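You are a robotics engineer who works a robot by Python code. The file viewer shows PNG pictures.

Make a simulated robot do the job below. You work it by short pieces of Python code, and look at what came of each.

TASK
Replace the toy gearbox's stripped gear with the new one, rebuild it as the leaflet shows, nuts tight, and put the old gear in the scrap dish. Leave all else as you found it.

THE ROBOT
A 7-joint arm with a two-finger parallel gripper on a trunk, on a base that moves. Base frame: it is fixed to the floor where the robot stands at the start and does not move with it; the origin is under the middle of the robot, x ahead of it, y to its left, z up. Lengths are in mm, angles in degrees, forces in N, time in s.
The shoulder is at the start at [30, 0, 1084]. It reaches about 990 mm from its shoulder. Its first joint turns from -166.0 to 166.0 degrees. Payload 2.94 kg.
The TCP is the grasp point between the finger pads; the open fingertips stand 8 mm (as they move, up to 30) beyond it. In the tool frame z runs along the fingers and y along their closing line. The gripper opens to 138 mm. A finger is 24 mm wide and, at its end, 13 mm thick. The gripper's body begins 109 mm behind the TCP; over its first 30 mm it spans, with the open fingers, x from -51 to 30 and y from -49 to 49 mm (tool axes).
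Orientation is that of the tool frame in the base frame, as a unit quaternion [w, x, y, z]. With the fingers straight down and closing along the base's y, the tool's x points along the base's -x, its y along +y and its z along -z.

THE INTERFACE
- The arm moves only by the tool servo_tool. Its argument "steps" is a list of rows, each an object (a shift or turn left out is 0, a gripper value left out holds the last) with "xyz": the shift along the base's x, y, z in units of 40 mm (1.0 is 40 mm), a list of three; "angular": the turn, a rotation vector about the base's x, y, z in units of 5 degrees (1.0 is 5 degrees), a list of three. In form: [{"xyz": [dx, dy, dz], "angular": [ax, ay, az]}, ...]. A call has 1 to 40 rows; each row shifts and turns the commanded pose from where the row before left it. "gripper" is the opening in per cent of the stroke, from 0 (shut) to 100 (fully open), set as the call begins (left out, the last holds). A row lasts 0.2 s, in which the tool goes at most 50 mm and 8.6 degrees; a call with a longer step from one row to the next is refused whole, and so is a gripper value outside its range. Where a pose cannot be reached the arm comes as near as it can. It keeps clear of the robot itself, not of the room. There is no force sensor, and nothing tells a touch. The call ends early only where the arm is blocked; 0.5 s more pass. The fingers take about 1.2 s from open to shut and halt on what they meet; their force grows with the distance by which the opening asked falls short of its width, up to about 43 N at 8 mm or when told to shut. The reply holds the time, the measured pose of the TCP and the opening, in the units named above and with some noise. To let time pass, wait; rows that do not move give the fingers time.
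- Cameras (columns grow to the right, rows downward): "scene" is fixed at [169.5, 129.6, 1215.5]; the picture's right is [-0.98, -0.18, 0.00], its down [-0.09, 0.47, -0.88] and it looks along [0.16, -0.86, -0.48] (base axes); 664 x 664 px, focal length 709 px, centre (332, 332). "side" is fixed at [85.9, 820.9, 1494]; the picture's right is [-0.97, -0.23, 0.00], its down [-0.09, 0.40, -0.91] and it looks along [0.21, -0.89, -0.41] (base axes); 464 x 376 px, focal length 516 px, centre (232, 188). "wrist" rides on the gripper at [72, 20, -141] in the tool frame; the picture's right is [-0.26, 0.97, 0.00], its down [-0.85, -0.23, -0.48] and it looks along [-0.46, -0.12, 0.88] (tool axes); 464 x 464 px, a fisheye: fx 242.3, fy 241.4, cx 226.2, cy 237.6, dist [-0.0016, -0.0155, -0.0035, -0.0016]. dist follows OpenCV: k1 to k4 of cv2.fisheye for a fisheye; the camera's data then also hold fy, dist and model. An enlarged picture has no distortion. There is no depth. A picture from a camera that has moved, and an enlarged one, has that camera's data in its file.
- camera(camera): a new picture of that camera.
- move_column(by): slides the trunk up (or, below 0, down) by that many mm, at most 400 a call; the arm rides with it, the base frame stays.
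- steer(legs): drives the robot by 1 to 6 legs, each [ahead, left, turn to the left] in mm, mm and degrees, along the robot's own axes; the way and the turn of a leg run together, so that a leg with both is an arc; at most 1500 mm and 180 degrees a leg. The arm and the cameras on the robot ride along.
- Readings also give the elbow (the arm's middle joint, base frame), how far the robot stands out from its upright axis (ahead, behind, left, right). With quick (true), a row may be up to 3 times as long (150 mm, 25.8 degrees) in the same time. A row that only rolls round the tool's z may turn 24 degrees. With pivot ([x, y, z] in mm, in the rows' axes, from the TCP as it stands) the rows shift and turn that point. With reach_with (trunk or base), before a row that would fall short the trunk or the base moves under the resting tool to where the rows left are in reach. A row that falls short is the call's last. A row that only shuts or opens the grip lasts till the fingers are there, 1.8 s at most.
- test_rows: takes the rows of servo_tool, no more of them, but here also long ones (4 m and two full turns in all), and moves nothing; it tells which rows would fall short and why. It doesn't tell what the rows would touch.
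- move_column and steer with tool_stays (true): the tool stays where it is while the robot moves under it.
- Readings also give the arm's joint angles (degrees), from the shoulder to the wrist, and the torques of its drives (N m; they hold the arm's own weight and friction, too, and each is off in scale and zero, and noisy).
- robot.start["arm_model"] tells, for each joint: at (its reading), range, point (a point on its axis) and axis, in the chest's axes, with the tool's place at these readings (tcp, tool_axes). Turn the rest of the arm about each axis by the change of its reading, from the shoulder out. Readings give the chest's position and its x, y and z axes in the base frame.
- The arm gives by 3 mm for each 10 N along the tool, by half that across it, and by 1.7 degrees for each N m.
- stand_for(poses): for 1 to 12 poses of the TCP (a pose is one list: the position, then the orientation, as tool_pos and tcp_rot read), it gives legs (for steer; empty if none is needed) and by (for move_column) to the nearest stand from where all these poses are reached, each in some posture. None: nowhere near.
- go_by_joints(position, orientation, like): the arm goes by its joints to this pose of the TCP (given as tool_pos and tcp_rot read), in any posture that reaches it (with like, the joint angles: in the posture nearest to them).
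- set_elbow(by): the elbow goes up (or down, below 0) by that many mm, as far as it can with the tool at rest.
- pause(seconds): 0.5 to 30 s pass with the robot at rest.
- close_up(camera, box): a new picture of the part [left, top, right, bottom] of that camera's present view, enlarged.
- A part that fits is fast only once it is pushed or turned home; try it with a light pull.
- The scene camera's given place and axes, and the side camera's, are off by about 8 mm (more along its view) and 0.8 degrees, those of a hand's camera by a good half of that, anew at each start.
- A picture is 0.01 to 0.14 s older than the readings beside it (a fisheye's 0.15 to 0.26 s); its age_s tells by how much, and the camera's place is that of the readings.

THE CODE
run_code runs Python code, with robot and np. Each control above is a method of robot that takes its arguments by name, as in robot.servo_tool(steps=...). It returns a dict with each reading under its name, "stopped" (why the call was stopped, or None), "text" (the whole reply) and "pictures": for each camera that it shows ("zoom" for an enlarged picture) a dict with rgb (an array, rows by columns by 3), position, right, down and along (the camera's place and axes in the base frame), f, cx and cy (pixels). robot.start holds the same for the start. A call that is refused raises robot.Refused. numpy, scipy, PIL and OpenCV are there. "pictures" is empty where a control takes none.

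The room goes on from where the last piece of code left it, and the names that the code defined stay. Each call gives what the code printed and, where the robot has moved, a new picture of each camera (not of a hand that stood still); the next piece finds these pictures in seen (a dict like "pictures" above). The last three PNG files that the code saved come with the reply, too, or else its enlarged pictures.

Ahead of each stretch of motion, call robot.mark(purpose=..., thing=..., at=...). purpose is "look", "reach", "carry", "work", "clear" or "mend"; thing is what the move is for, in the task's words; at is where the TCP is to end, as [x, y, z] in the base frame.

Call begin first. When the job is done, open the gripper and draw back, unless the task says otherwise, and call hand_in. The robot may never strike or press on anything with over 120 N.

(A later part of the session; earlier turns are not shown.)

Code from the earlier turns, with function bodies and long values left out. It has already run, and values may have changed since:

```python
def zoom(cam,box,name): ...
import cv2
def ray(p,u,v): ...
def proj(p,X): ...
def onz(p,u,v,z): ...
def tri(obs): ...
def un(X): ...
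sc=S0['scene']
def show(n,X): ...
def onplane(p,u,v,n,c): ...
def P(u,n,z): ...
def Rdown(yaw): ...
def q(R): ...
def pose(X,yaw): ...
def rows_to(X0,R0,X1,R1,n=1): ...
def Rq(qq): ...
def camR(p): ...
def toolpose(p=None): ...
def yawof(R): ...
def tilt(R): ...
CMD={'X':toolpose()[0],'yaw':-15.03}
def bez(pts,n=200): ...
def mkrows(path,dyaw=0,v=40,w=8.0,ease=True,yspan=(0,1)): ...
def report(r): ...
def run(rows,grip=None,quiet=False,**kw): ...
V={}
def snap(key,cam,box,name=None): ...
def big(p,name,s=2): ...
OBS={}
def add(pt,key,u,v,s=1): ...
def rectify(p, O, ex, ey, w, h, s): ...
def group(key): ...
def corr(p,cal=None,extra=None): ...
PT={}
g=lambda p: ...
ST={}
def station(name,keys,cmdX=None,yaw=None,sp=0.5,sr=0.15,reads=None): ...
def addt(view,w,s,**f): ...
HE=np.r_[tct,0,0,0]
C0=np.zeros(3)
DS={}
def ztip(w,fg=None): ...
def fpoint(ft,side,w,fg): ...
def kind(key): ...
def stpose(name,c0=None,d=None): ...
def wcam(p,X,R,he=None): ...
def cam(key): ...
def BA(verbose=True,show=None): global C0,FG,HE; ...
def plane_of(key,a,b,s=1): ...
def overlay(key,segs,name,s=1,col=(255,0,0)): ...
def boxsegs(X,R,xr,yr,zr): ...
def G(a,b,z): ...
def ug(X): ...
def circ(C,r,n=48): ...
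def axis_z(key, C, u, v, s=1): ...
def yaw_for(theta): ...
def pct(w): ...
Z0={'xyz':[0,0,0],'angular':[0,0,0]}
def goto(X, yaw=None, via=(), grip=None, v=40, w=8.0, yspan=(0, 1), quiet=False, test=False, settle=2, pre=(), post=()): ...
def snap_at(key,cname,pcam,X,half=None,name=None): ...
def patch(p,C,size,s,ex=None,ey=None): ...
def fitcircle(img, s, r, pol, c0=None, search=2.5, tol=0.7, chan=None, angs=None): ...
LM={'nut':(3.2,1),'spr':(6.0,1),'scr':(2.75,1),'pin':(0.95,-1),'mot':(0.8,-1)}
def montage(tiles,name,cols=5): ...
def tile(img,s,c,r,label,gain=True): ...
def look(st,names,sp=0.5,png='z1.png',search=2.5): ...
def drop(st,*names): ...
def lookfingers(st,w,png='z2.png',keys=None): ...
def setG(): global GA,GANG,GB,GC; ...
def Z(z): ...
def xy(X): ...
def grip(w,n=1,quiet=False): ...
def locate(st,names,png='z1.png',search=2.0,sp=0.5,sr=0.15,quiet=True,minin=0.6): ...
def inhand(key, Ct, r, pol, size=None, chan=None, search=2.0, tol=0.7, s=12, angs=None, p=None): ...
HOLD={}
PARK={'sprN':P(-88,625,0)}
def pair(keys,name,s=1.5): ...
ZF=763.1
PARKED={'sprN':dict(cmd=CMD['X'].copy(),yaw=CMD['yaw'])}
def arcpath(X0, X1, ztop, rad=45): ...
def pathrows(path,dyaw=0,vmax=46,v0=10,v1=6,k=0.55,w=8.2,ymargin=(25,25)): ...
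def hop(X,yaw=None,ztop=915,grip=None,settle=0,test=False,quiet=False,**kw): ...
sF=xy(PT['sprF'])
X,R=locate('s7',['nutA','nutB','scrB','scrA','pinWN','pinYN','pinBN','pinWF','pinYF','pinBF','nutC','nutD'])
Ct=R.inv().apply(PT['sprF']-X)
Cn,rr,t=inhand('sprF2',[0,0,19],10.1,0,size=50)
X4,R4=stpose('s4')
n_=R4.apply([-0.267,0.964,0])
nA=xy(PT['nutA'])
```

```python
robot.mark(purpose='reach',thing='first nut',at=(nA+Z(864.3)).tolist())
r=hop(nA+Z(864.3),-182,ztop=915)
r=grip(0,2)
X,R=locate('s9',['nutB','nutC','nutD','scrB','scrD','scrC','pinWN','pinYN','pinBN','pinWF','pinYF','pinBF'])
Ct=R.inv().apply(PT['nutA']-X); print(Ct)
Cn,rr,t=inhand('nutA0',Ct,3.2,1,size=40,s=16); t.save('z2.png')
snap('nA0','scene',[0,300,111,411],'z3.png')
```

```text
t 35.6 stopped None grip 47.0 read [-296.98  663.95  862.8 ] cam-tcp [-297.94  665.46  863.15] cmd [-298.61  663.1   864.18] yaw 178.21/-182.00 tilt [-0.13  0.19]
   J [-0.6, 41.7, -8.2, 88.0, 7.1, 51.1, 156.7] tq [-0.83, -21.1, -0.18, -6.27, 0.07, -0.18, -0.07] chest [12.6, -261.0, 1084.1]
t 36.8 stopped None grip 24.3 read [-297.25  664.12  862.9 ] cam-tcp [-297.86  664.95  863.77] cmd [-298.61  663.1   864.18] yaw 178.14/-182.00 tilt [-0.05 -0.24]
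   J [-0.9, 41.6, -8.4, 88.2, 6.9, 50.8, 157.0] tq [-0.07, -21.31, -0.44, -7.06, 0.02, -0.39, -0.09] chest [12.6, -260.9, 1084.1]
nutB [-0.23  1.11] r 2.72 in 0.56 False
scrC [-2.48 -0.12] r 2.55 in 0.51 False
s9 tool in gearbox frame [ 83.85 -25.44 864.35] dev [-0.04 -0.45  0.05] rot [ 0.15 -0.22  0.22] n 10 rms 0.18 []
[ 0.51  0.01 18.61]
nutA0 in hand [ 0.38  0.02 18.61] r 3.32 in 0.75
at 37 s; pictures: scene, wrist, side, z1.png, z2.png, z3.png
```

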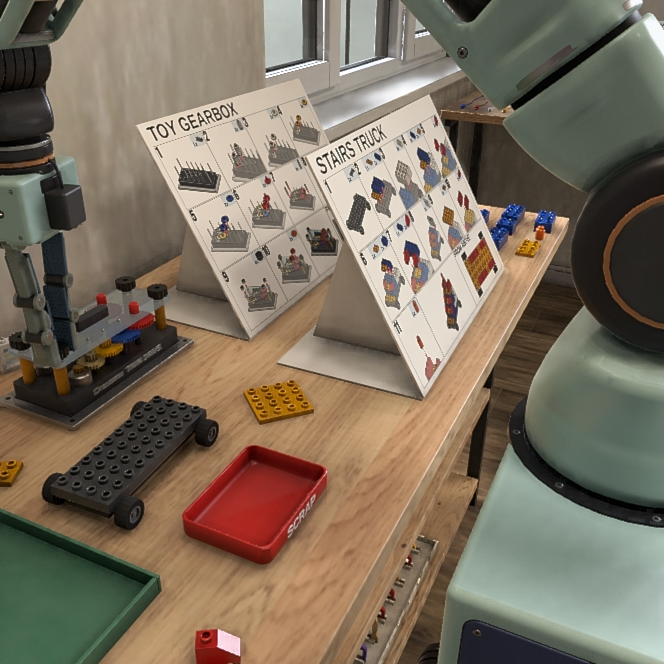

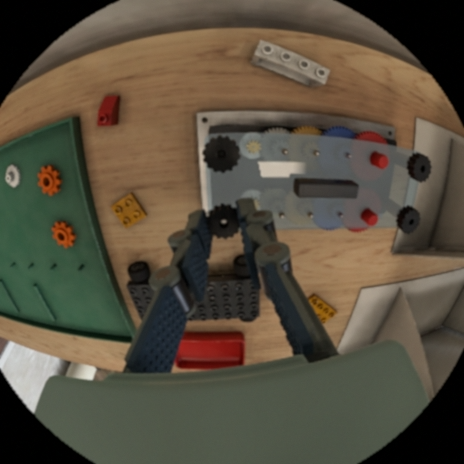

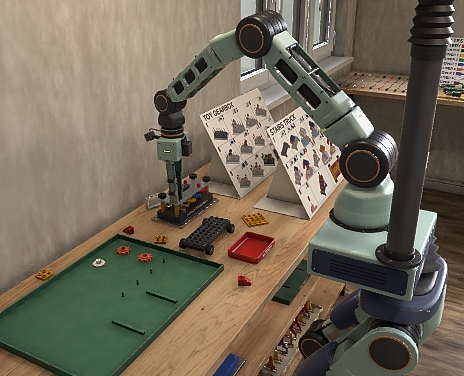

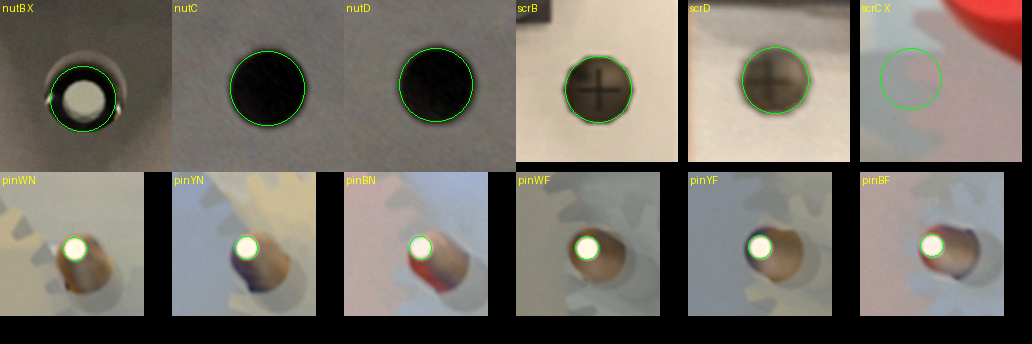

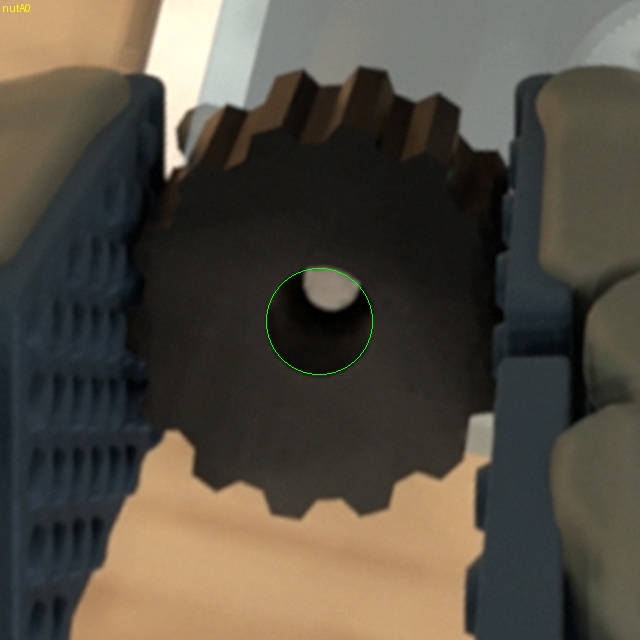

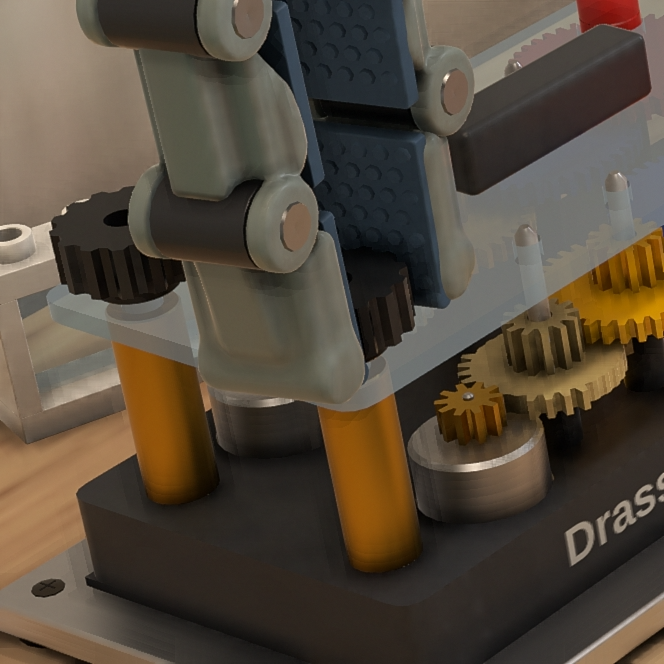

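```python
def rollrows(deg,dz=0,w=22,ramp=(8,15),end=(12,)):
    a=abs(deg); seq=[]
    head=list(ramp); tail=list(end)
    while sum(head)+sum(tail)>a and (head or tail):
        (head if len(head)>=len(tail) else tail).pop()
    mid=a-sum(head)-sum(tail); n=int(np.ceil(mid/w-1e-9))
    seq=head+([mid/n]*n if n else [])+tail
    return [{'xyz':[0,0,float(dz*x/a/40)],'angular':[0,0,float(np.sign(deg)*x/5)]} for x in seq]
robot.mark(purpose='work',thing='first nut',at=(nA+Z(866)).tolist())
r=run(rollrows(40,0.2,w=8,ramp=(4,),end=())+[Z0])
X,R=locate('s10',['nutB','nutC','nutD','scrB','scrD','pinWN','pinYN','pinBN','pinWF','pinYF','pinBF'],png=None)
Cn,rr,t=inhand('nutA1',Ct,3.2,1,size=40,s=16); t.save('z2.png')
p=snap('nA1','scene',[0,300,111,411],'z3.png')
def shift(k0,k1,box):
    a=g(V[k0])[box[1]:box[3],box[0]:box[2]]; b=g(V[k1])[box[1]-20:box[3]+20,max(box[0]-20,0):box[2]+20]
    m=cv2.matchTemplate(b,a,cv2.TM_CCOEFF_NORMED); _,mx,_,(x,y)=cv2.minMaxLoc(m)
    f=lambda l,c,r_: 0.5*(l-r_)/(l-2*c+r_)
    dx=f(*m[y,x-1:x+2]) if 0<x<m.shape[1]-1 else 0; dy=f(*m[y-1:y+2,x]) if 0<y<m.shape[0]-1 else 0
    return np.array([x+dx-(box[0]-max(box[0]-20,0)),y+dy-20,mx])
print(shift('nA0','nA1',(25,560,130,620)),shift('nA0','nA1',(540,490,640,590)))
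```

```text
t 38.5 stopped None grip 24.3 read [-297.89  663.26  864.6 ] cam-tcp [-297.91  664.8   863.53] cmd [-298.61  663.1   864.38] yaw -142.11/-142.00 tilt [ 0.09 -0.28]
   J [5.8, 41.4, 1.4, 88.2, -1.6, 50.5, 123.2] tq [-0.61, -21.13, 1.67, -8.61, 0.12, -0.61, -0.11] chest [13.0, -262.8, 1084.4]
nutB [1.21 0.35] r 3.12 in 0.43 False
scrD [1.05 1.75] r 2.84 in 0.32 False
pinYN [ 0.62 -0.83] r 0.98 in 0.50 False
s10 tool in gearbox frame [ 83.69 -25.34 864.43] dev [-0.2  -0.35 -0.07] rot [ 0.02 -0.33 -0.62] n 8 rms 2.82 [('pinWN', [5.4, 9.9])]
nutA1 in hand [ 0.34  0.01 18.61] r 3.31 in 0.79
[ 0.01 -0.    1.  ] [-0.01 -0.01  1.  ]
at 39 s; pictures: scene, wrist, side, z2.png, z3.png
```

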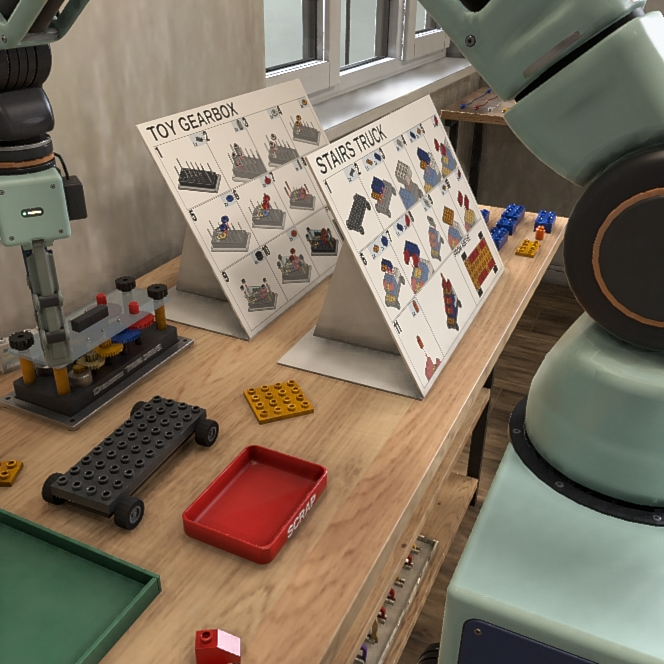

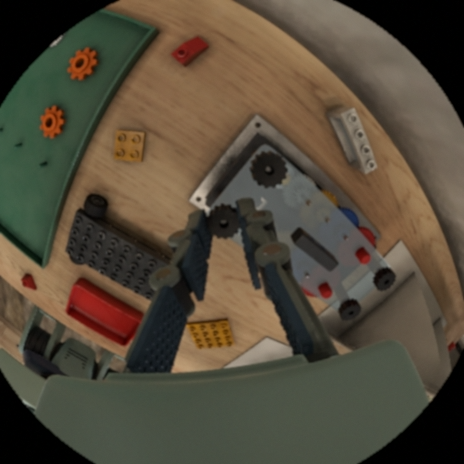

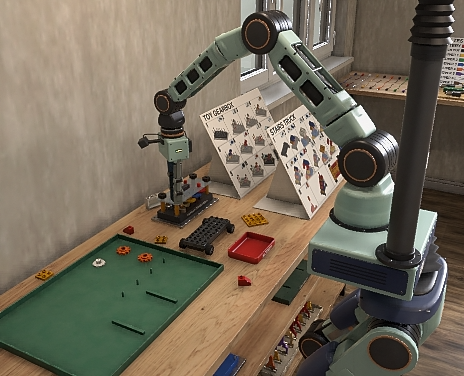

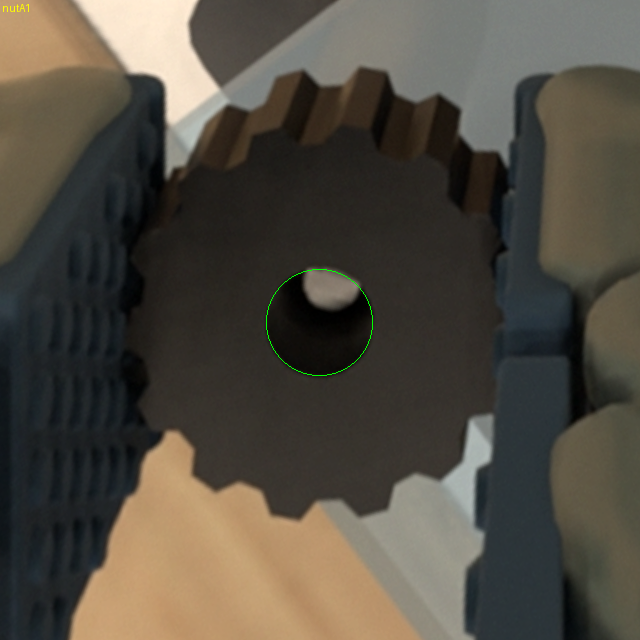

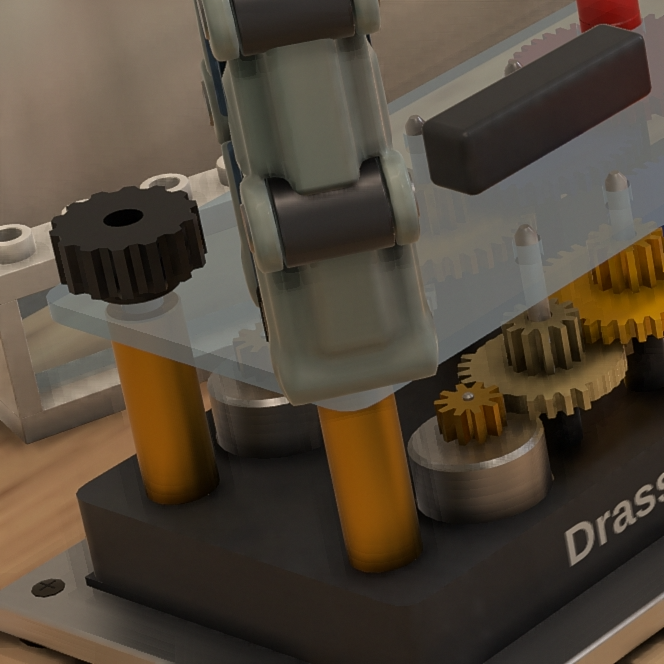

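```python
for n in list(OBS):
    OBS[n].pop('s10_'+n,None)
ST.pop('s10')
try:
    r=run(rollrows(282,1.3)+[Z0]*2)
except robot.Refused as e:
    print('refused',e)
X,R=locate('s11',['nutB','nutC','nutD','scrA','scrB','scrC','scrD','pinWN','pinYN','pinBN','pinWF','pinYF','pinBF'])
Cn,rr,t=inhand('nutA2',Ct,3.2,1,size=40,s=16); t.save('z2.png')
p=snap('nA2','scene',[0,300,111,411],'z3.png')
print(shift('nA0','nA2',(25,560,130,620)),shift('nA0','nA2',(540,490,640,590)))
```

```text
t 42.0 stopped None grip 24.3 read [-296.39  664.61  865.4 ] cam-tcp [-298.9   664.49  863.93] cmd [-298.61  663.1   865.68] yaw 140.27/140.00 tilt [-0.04 -0.1 ]
   J [42.2, 58.6, 61.2, 88.1, -54.5, 66.8, -125.1] tq [0.01, -21.26, 9.79, -6.96, -0.65, -0.76, -0.11] chest [13.0, -261.2, 1082.1]
scrA [ 1.31 -1.68] r 2.89 in 0.44 False
s11 tool in gearbox frame [ 83.98 -25.44 865.15] dev [ 0.09 -0.45 -0.65] rot [ 0.11  0.11 -0.67] n 12 rms 0.20 []
nutA2 in hand [ 0.41  0.01 18.61] r 3.29 in 0.81
[-0.07 -0.04  1.  ] [-0.11 -0.06  1.  ]
at 42 s; pictures: scene, wrist, side, z1.png, z2.png, z3.png
```

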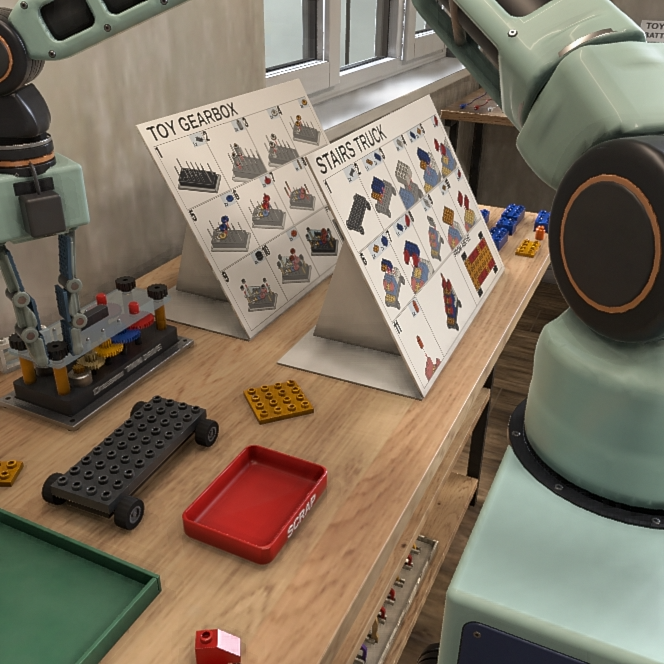

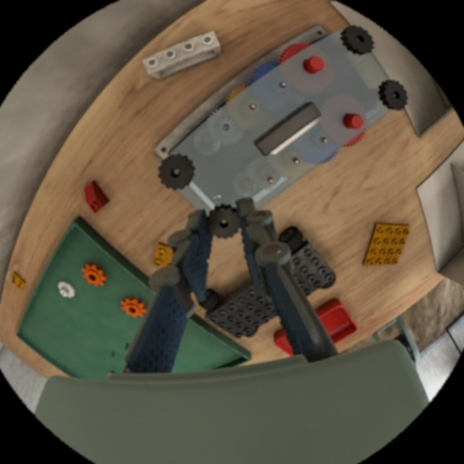

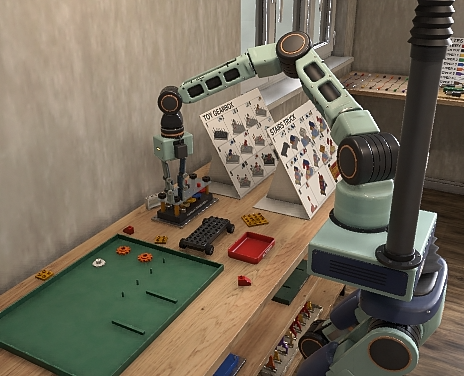

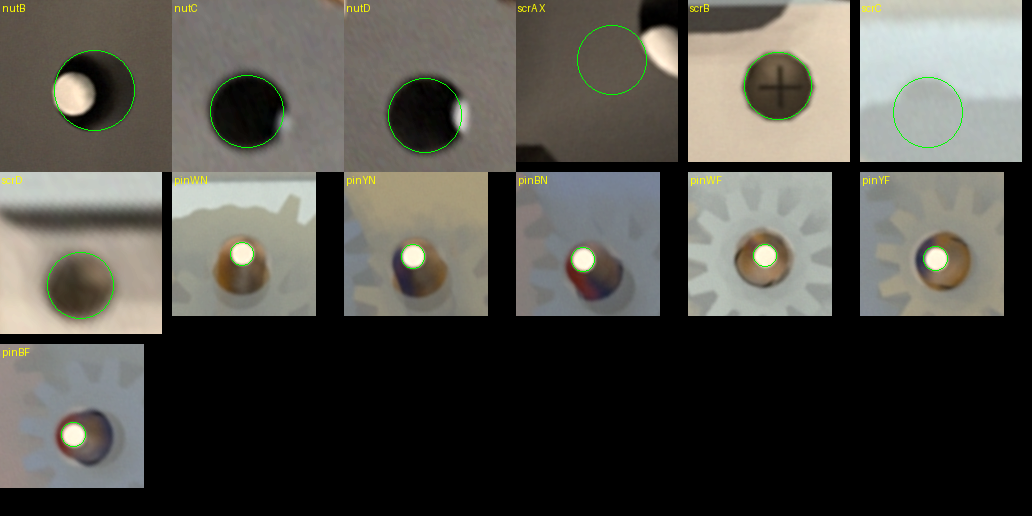

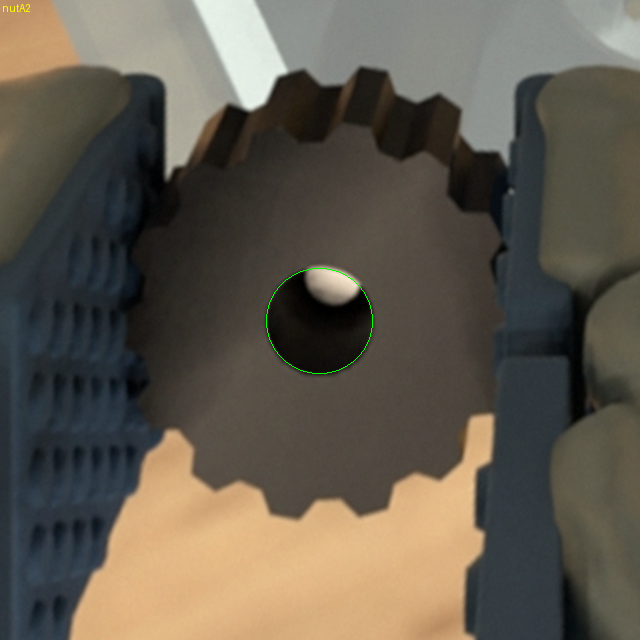

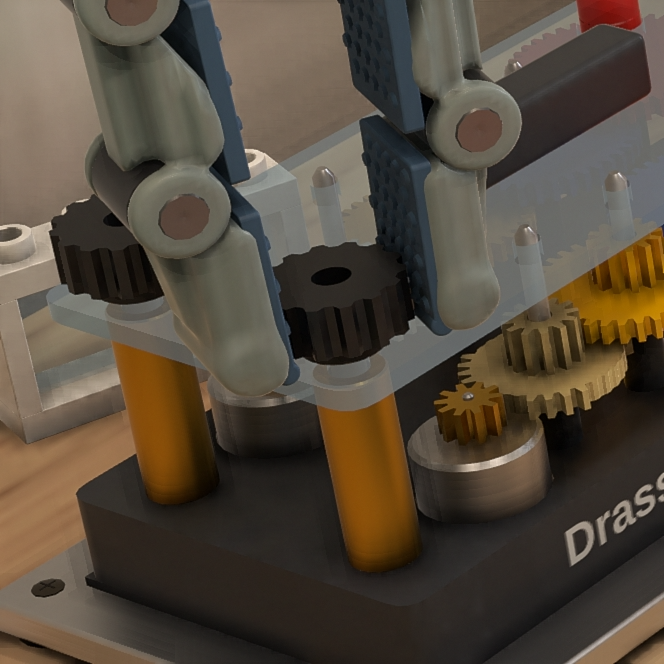

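```python
OBS['scrC'].pop('s11_scrC',None)
back=[Z0]+rollrows(-325,-0.4,w=23.5,ramp=(12,),end=(12,))
fwd=[Z0]+rollrows(355,2.2,w=23.5,ramp=(12,),end=(12,))
print(robot.test_rows(steps=(back+fwd)[:40])['text'])
r=run(back,grip=pct(33))
r=run(fwd+[Z0]*2,grip=0)
NL=['nutB','nutC','nutD','scrB','scrD','pinWN','pinYN','pinBN','pinWF','pinYF','pinBF']
X,R=locate('s12',NL,png=None,search=3)
Cn,rr,t=inhand('nutA3',Ct,3.2,1,size=40,s=16); t.save('z2.png')
p=snap('nA3','scene',[0,300,111,411],'z3.png')
print(shift('nA0','nA3',(25,560,130,620)),shift('nA0','nA3',(540,490,640,590)))
```

```text
every row is in reach
t 45.9 stopped None grip 33.3 read [-297.3   665.07  865.6 ] cam-tcp [-297.62  665.8   865.8 ] cmd [-298.61  663.1   865.28] yaw 174.79/-185.00 tilt [0.05 0.13]
   J [0.0, 41.5, -7.3, 87.9, 6.4, 51.2, 160.7] tq [-0.36, -21.18, 0.23, -6.25, 0.08, -0.14, -0.06] chest [14.2, -262.6, 1084.4]
t 50.5 stopped None grip 24.5 read [-297.28  663.61  865.8 ] cam-tcp [-297.12  666.61  866.91] cmd [-298.61  663.1   867.48] yaw 170.11/170.00 tilt [ 0.23 -0.07]
   J [44.0, 61.5, 65.6, 88.3, -58.7, 69.5, -152.9] tq [-0.5, -20.16, 10.83, -5.15, -0.11, -0.32, -0.13] chest [14.2, -262.7, 1084.4]
nutB [-0.27  0.22] r 2.81 in 0.58 False
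s12 tool in gearbox frame [ 83.87 -24.89 866.81] dev [-0.02  0.1  -0.79] rot [-0.01  0.    0.09] n 10 rms 0.13 []
nutA3 in hand [ 0.05  0.1  18.61] r 3.29 in 0.85
[-0.14 -0.02  1.  ] [-0.18 -0.05  1.  ]
at 51 s; pictures: scene, wrist, side, z2.png, z3.png
```

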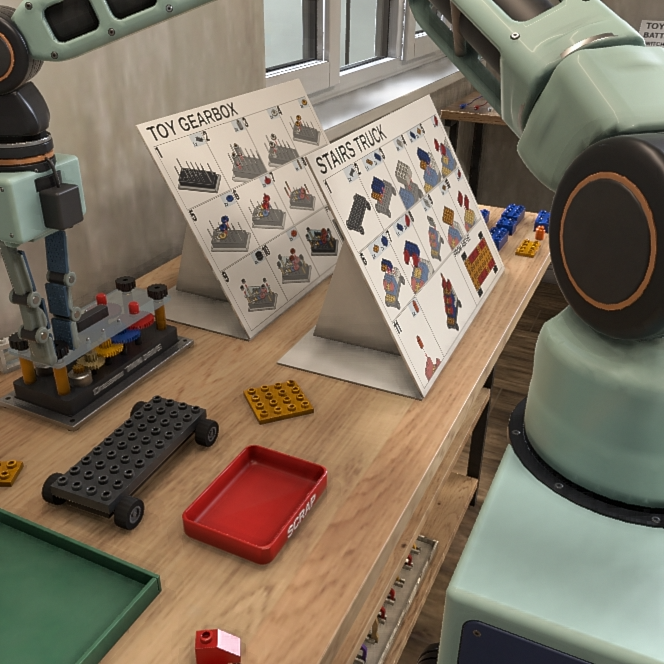

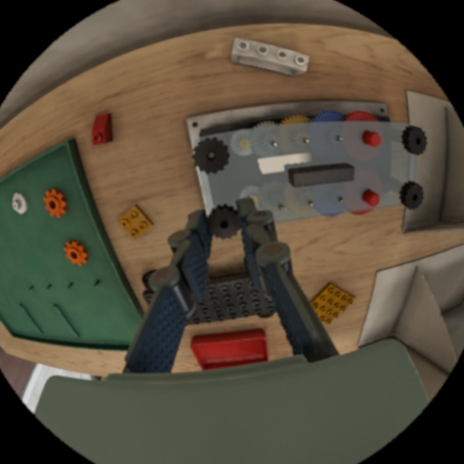

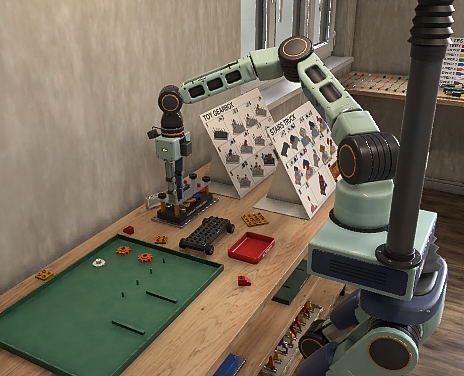

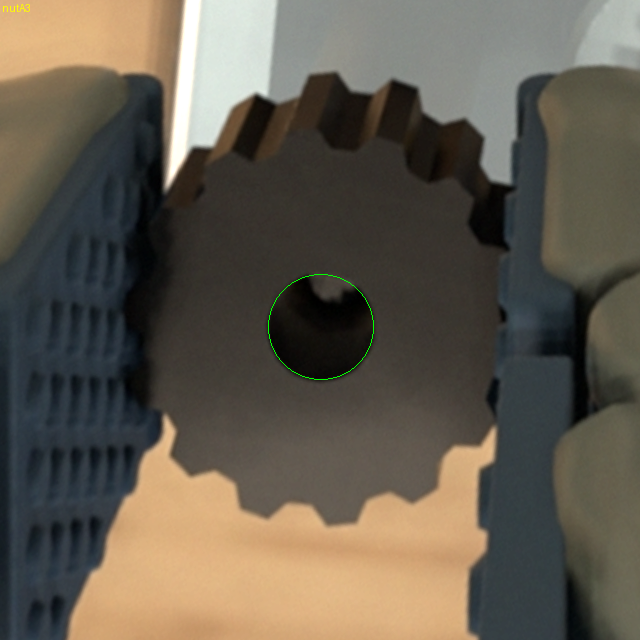

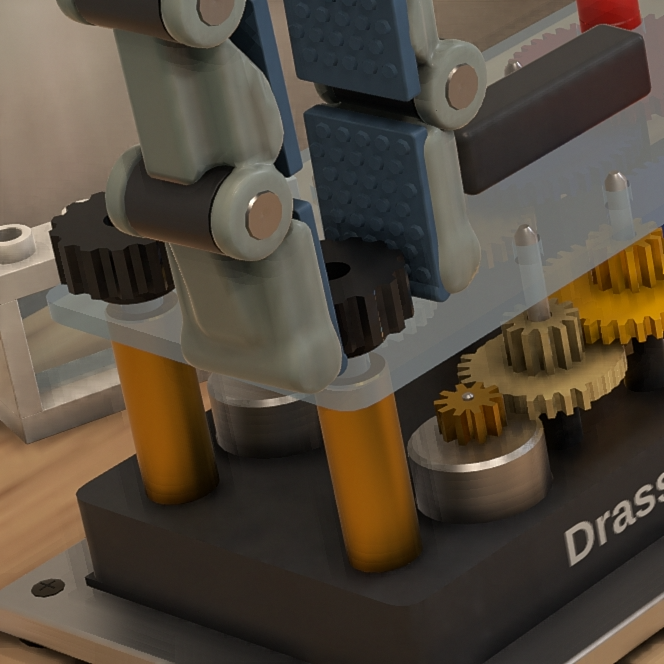

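```python
def dz(d,n=1,settle=2,**kw): return run([{'xyz':[0,0,d/40/n],'angular':[0,0,0]}]*n+[Z0]*settle,**kw)
r=dz(1.3,2)
X,R=locate('s13',NL,png=None,search=2)
p=snap('nA4','scene',[0,300,111,411],'z3.png')
print(shift('nA0','nA4',(25,560,130,620)),shift('nA0','nA4',(540,490,640,590)),'finger',shift('nA3','nA4',(120,140,300,280)),'nut',shift('nA3','nA4',(345,235,420,350)))
```

```text
t 51.4 stopped None grip 24.5 read [-297.38  663.64  865.8 ] cam-tcp [-298.08  665.08  867.17] cmd [-298.61  663.1   868.78] yaw 170.07/170.00 tilt [0.21 0.19]
   J [44.1, 61.5, 65.7, 88.2, -58.5, 69.5, -153.1] tq [0.17, -21.66, 11.42, -5.35, -0.06, -0.32, -0.04] chest [14.4, -262.8, 1084.3]
nutB [-0.16  0.01] r 2.83 in 0.61 False
s13 tool in gearbox frame [ 83.78 -24.85 866.79] dev [-0.11  0.14 -2.11] rot [0.02 0.21 0.1 ] n 10 rms 0.14 []
[-0.14 -0.03  1.  ] [-0.17 -0.05  1.  ] finger [ 0.22 -0.75  0.99] nut [0.   0.05 1.  ]
at 51 s; pictures: scene, wrist, side, z3.png
```

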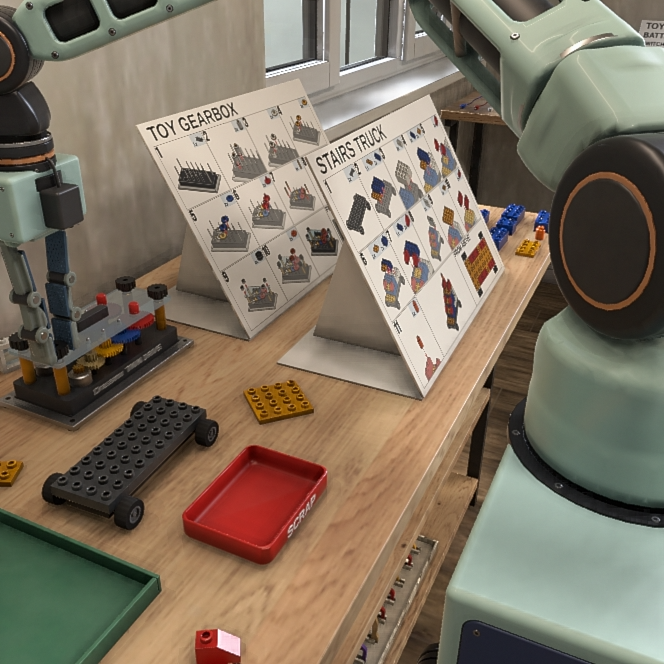

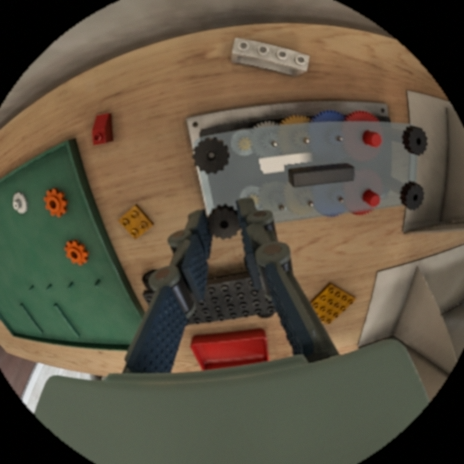

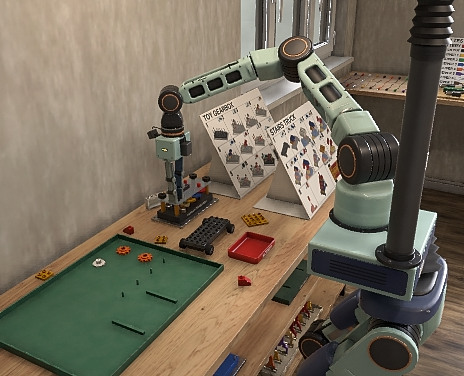

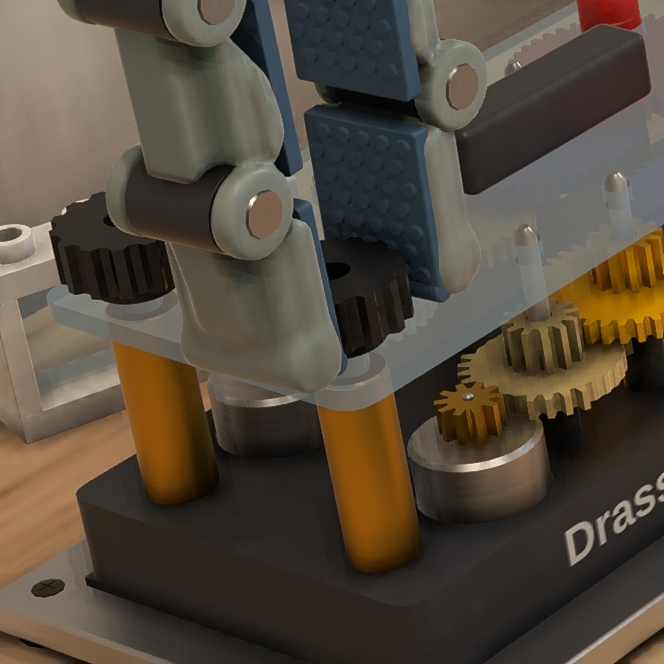

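```python
TURN={'nutA':677}
def stroke(name,zgrip,y0,y1,bias,lms,pitch=1.15,w=33):
    back=[Z0]+rollrows(y0-CMD['yaw'],zgrip-(CMD['X']+C0)[2],w=23.5,ramp=(12,),end=(12,))
    run(back,grip=pct(w),quiet=True)
    fwd=[Z0]+rollrows(y1-y0,pitch*(y1-y0)/360+bias,w=23.5,ramp=(12,),end=(12,))
    r=run(fwd+[Z0]*2,grip=0); TURN[name]=TURN.get(name,0)+y1-y0
    st='k%d'%len(ST); X,R=locate(st,lms,png=None,search=2.6); print(name,'turned',TURN[name],'z',X[2],'dev',DS[st][2])
    return X,R,DS[st][2]
X,R,d=stroke('nutA',866.8,-185,170,1.8,NL)
Cn,rr,t=inhand('nutA5',Ct,3.2,1,size=40,s=16); t.save('z2.png')
p=snap('nA5','scene',[0,300,111,411],'z3.png')
print(shift('nA0','nA5',(25,560,130,620)),shift('nA0','nA5',(540,490,640,590)),'nut',shift('nA3','nA5',(345,235,420,350)))
```

```text
t 60.3 stopped None grip 24.2 read [-297.74  664.98  869.  ] cam-tcp [-295.78  666.1   868.45] cmd [-298.61  663.1   869.61] yaw 170.18/170.00 tilt [ 0.02 -0.07]
   J [43.9, 61.8, 66.0, 87.7, -58.8, 70.3, -153.1] tq [-0.64, -22.89, 11.33, -5.64, -0.27, -0.32, -0.1] chest [13.6, -262.0, 1085.0]
nutB [-0.27 -0.07] r 2.79 in 0.53 False
nutD [-1.21 -0.8 ] r 2.85 in 0.69 False
k12 tool in gearbox frame [ 83.89 -24.51 868.82] dev [-0.01  0.49 -0.91] rot [0.28 0.01 0.08] n 9 rms 0.15 []
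nutA turned 1032 z 868.8218869617363 dev -0.9121408160415674
nutA5 in hand [ 0.26  0.23 18.61] r 3.27 in 0.88
[-1.21 -0.34  0.99] [-1.37 -0.13  0.99] nut [-4.22 -2.98  0.91]
at 60 s; pictures: scene, wrist, side, z2.png, z3.png
```

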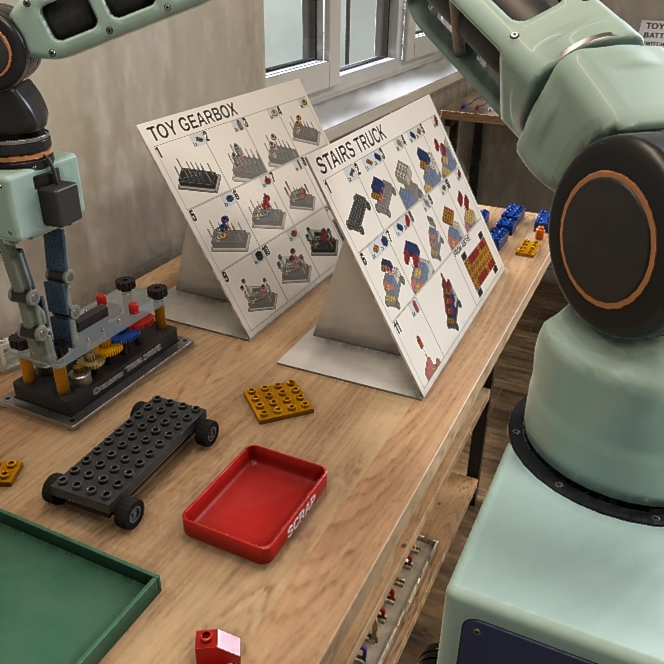

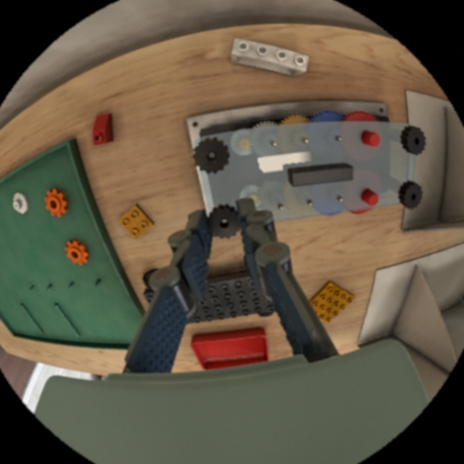

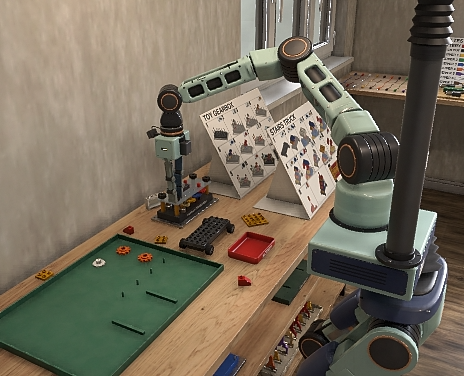

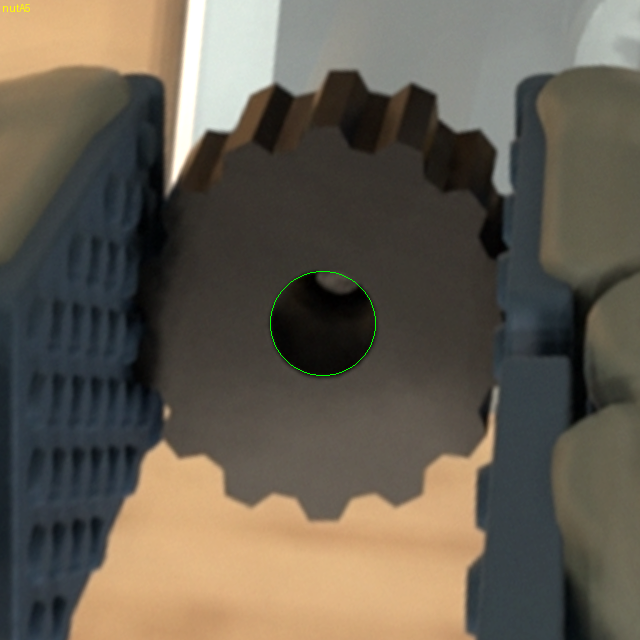

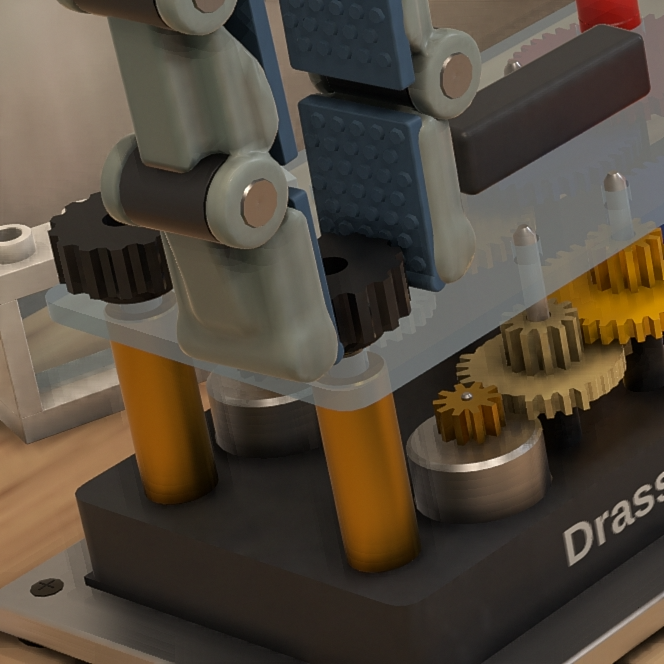

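```python
r=dz(1.2,2)
p=snap('nA6','scene',[0,300,111,411],'z3.png')
print(shift('nA5','nA6',(25,560,130,620)),'finger',shift('nA5','nA6',(120,140,300,280)),'nut',shift('nA5','nA6',(345,235,420,350)))
```

```text
t 61.2 stopped None grip 24.2 read [-297.74  664.98  869.  ] cam-tcp [-295.79  666.12  868.46] cmd [-298.61  663.1   870.81] yaw 170.06/170.00 tilt [ 0.08 -0.09]
   J [44.0, 61.6, 66.0, 87.9, -58.7, 70.2, -152.9] tq [0.1, -23.16, 11.44, -4.93, -0.03, 0.28, 0.01] chest [14.0, -262.0, 1084.9]
[ 0. -0.  1.] finger [-0.11  0.1   1.  ] nut [0.03 0.02 1.  ]
at 61 s; pictures: scene, wrist, side, z3.png
```

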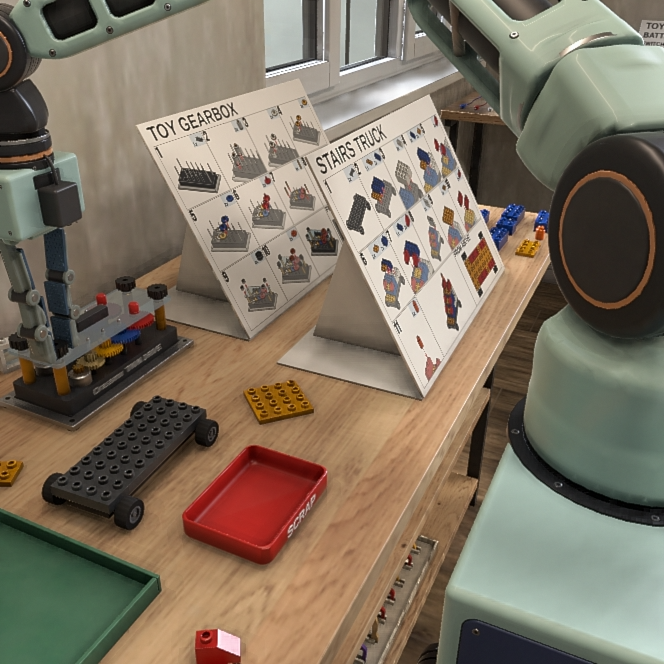

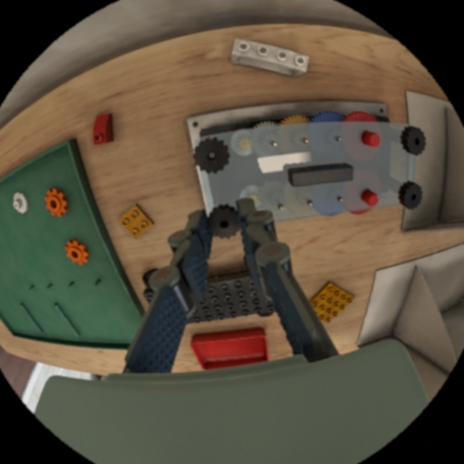

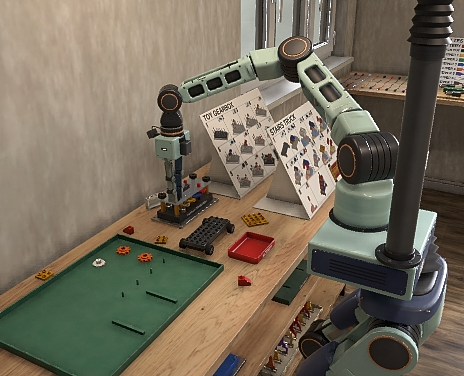

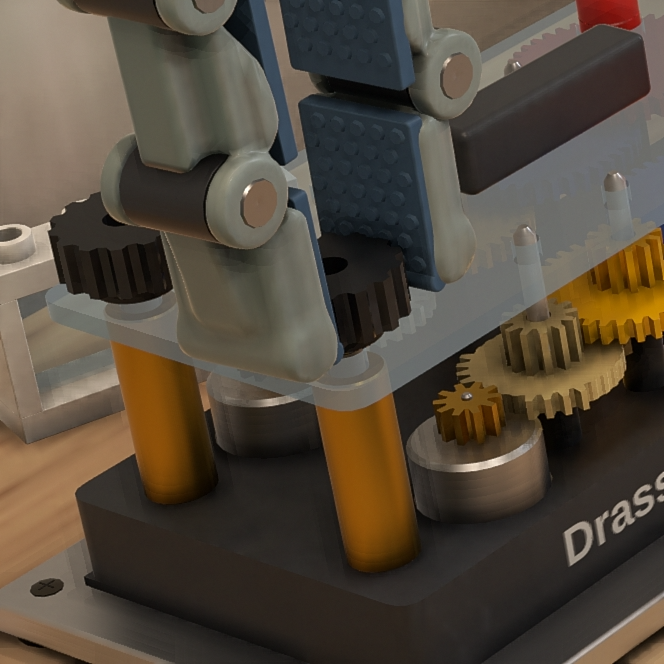

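```python
NUT0={k:PT[k].copy() for k in('nutA','nutB','nutC','nutD')}
def nutz(name,X,R,zguess,png='z2.png'):
    Ct=R.inv().apply(xy(NUT0[name])+Z(zguess)-X)
    Cn,rr,t=inhand(name+'_h',Ct,3.25,1,size=36,s=14,search=2.5)
    if png: t.save(png)
    o=X+R.apply(HE[:3]); d=X+R.apply(Cn)-o; s=(xy(NUT0[name])-xy(o))@xy(d)/(xy(d)@xy(d)); Q=o+s*d
    print('  %s top z %.2f rise %.2f side miss %.2f  depth in hand %.2f'%(name,Q[2],Q[2]-NUT0[name][2],np.linalg.norm(xy(Q)-xy(NUT0[name])),X[2]-Q[2]))
    return Q[2]
def stroke(name,zgrip,y0,y1,bias,lms,pitch=1.1,w=33,wf=20):
    if y0!=CMD['yaw']:
        back=[Z0]+rollrows(y0-CMD['yaw'],zgrip-(CMD['X']+C0)[2],w=23.5,ramp=(12,),end=(12,))
        run(back,grip=pct(w),quiet=True)
    fwd=[Z0]+rollrows(y1-y0,pitch*(y1-y0)/360+bias,w=wf,ramp=(10,),end=(10,))
    r=run(fwd+[Z0]*2,grip=0); TURN[name]=TURN.get(name,0)+y1-y0
    st='k%d'%len(ST); X,R=locate(st,lms,png=None,search=2.6); print(name,'turned',TURN[name],'z %.2f dev %.2f'%(X[2],DS[st][2]))
    for n in lms: OBS[n].pop(st+'_'+n,None)
    return X,R,nutz(name,X,R,X[2]-19)
X,R,zn=stroke('nutA',867.2,-185,170,2.2,NL)
p=snap('nA7','scene',[0,300,111,411],'z3.png')
print(shift('nA0','nA7',(25,560,130,620)),shift('nA0','nA7',(540,490,640,590)))
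```

```text
t 70.5 stopped None grip 24.4 read [-296.87  664.74  869.3 ] cam-tcp [-295.57  666.03  868.86] cmd [-298.61  663.1   870.36] yaw 170.20/170.00 tilt [ 0.06 -0.12]
   J [43.9, 61.5, 66.0, 87.9, -58.6, 70.3, -153.1] tq [-0.73, -23.79, 12.05, -5.98, -0.2, -0.19, -0.01] chest [13.6, -262.6, 1083.4]
nutB [-0.26  0.83] r 2.86 in 0.60 False
nutD [-1.83 -0.46] r 2.83 in 0.68 False
k13 tool in gearbox frame [ 83.72 -25.53 869.13] dev [-0.17 -0.54 -1.36] rot [0.23 0.11 0.26] n 9 rms 0.12 []
nutA turned 1387 z 869.13 dev -1.36
nutA_h in hand [ 0.81  0.09 19.  ] r 3.28 in 0.97
  nutA top z 849.66 rise 3.92 side miss 0.09  depth in hand 19.47
[-5.1  -1.85  1.  ] [-6.14  0.04  0.99]
at 71 s; pictures: scene, wrist, side, z2.png, z3.png
```

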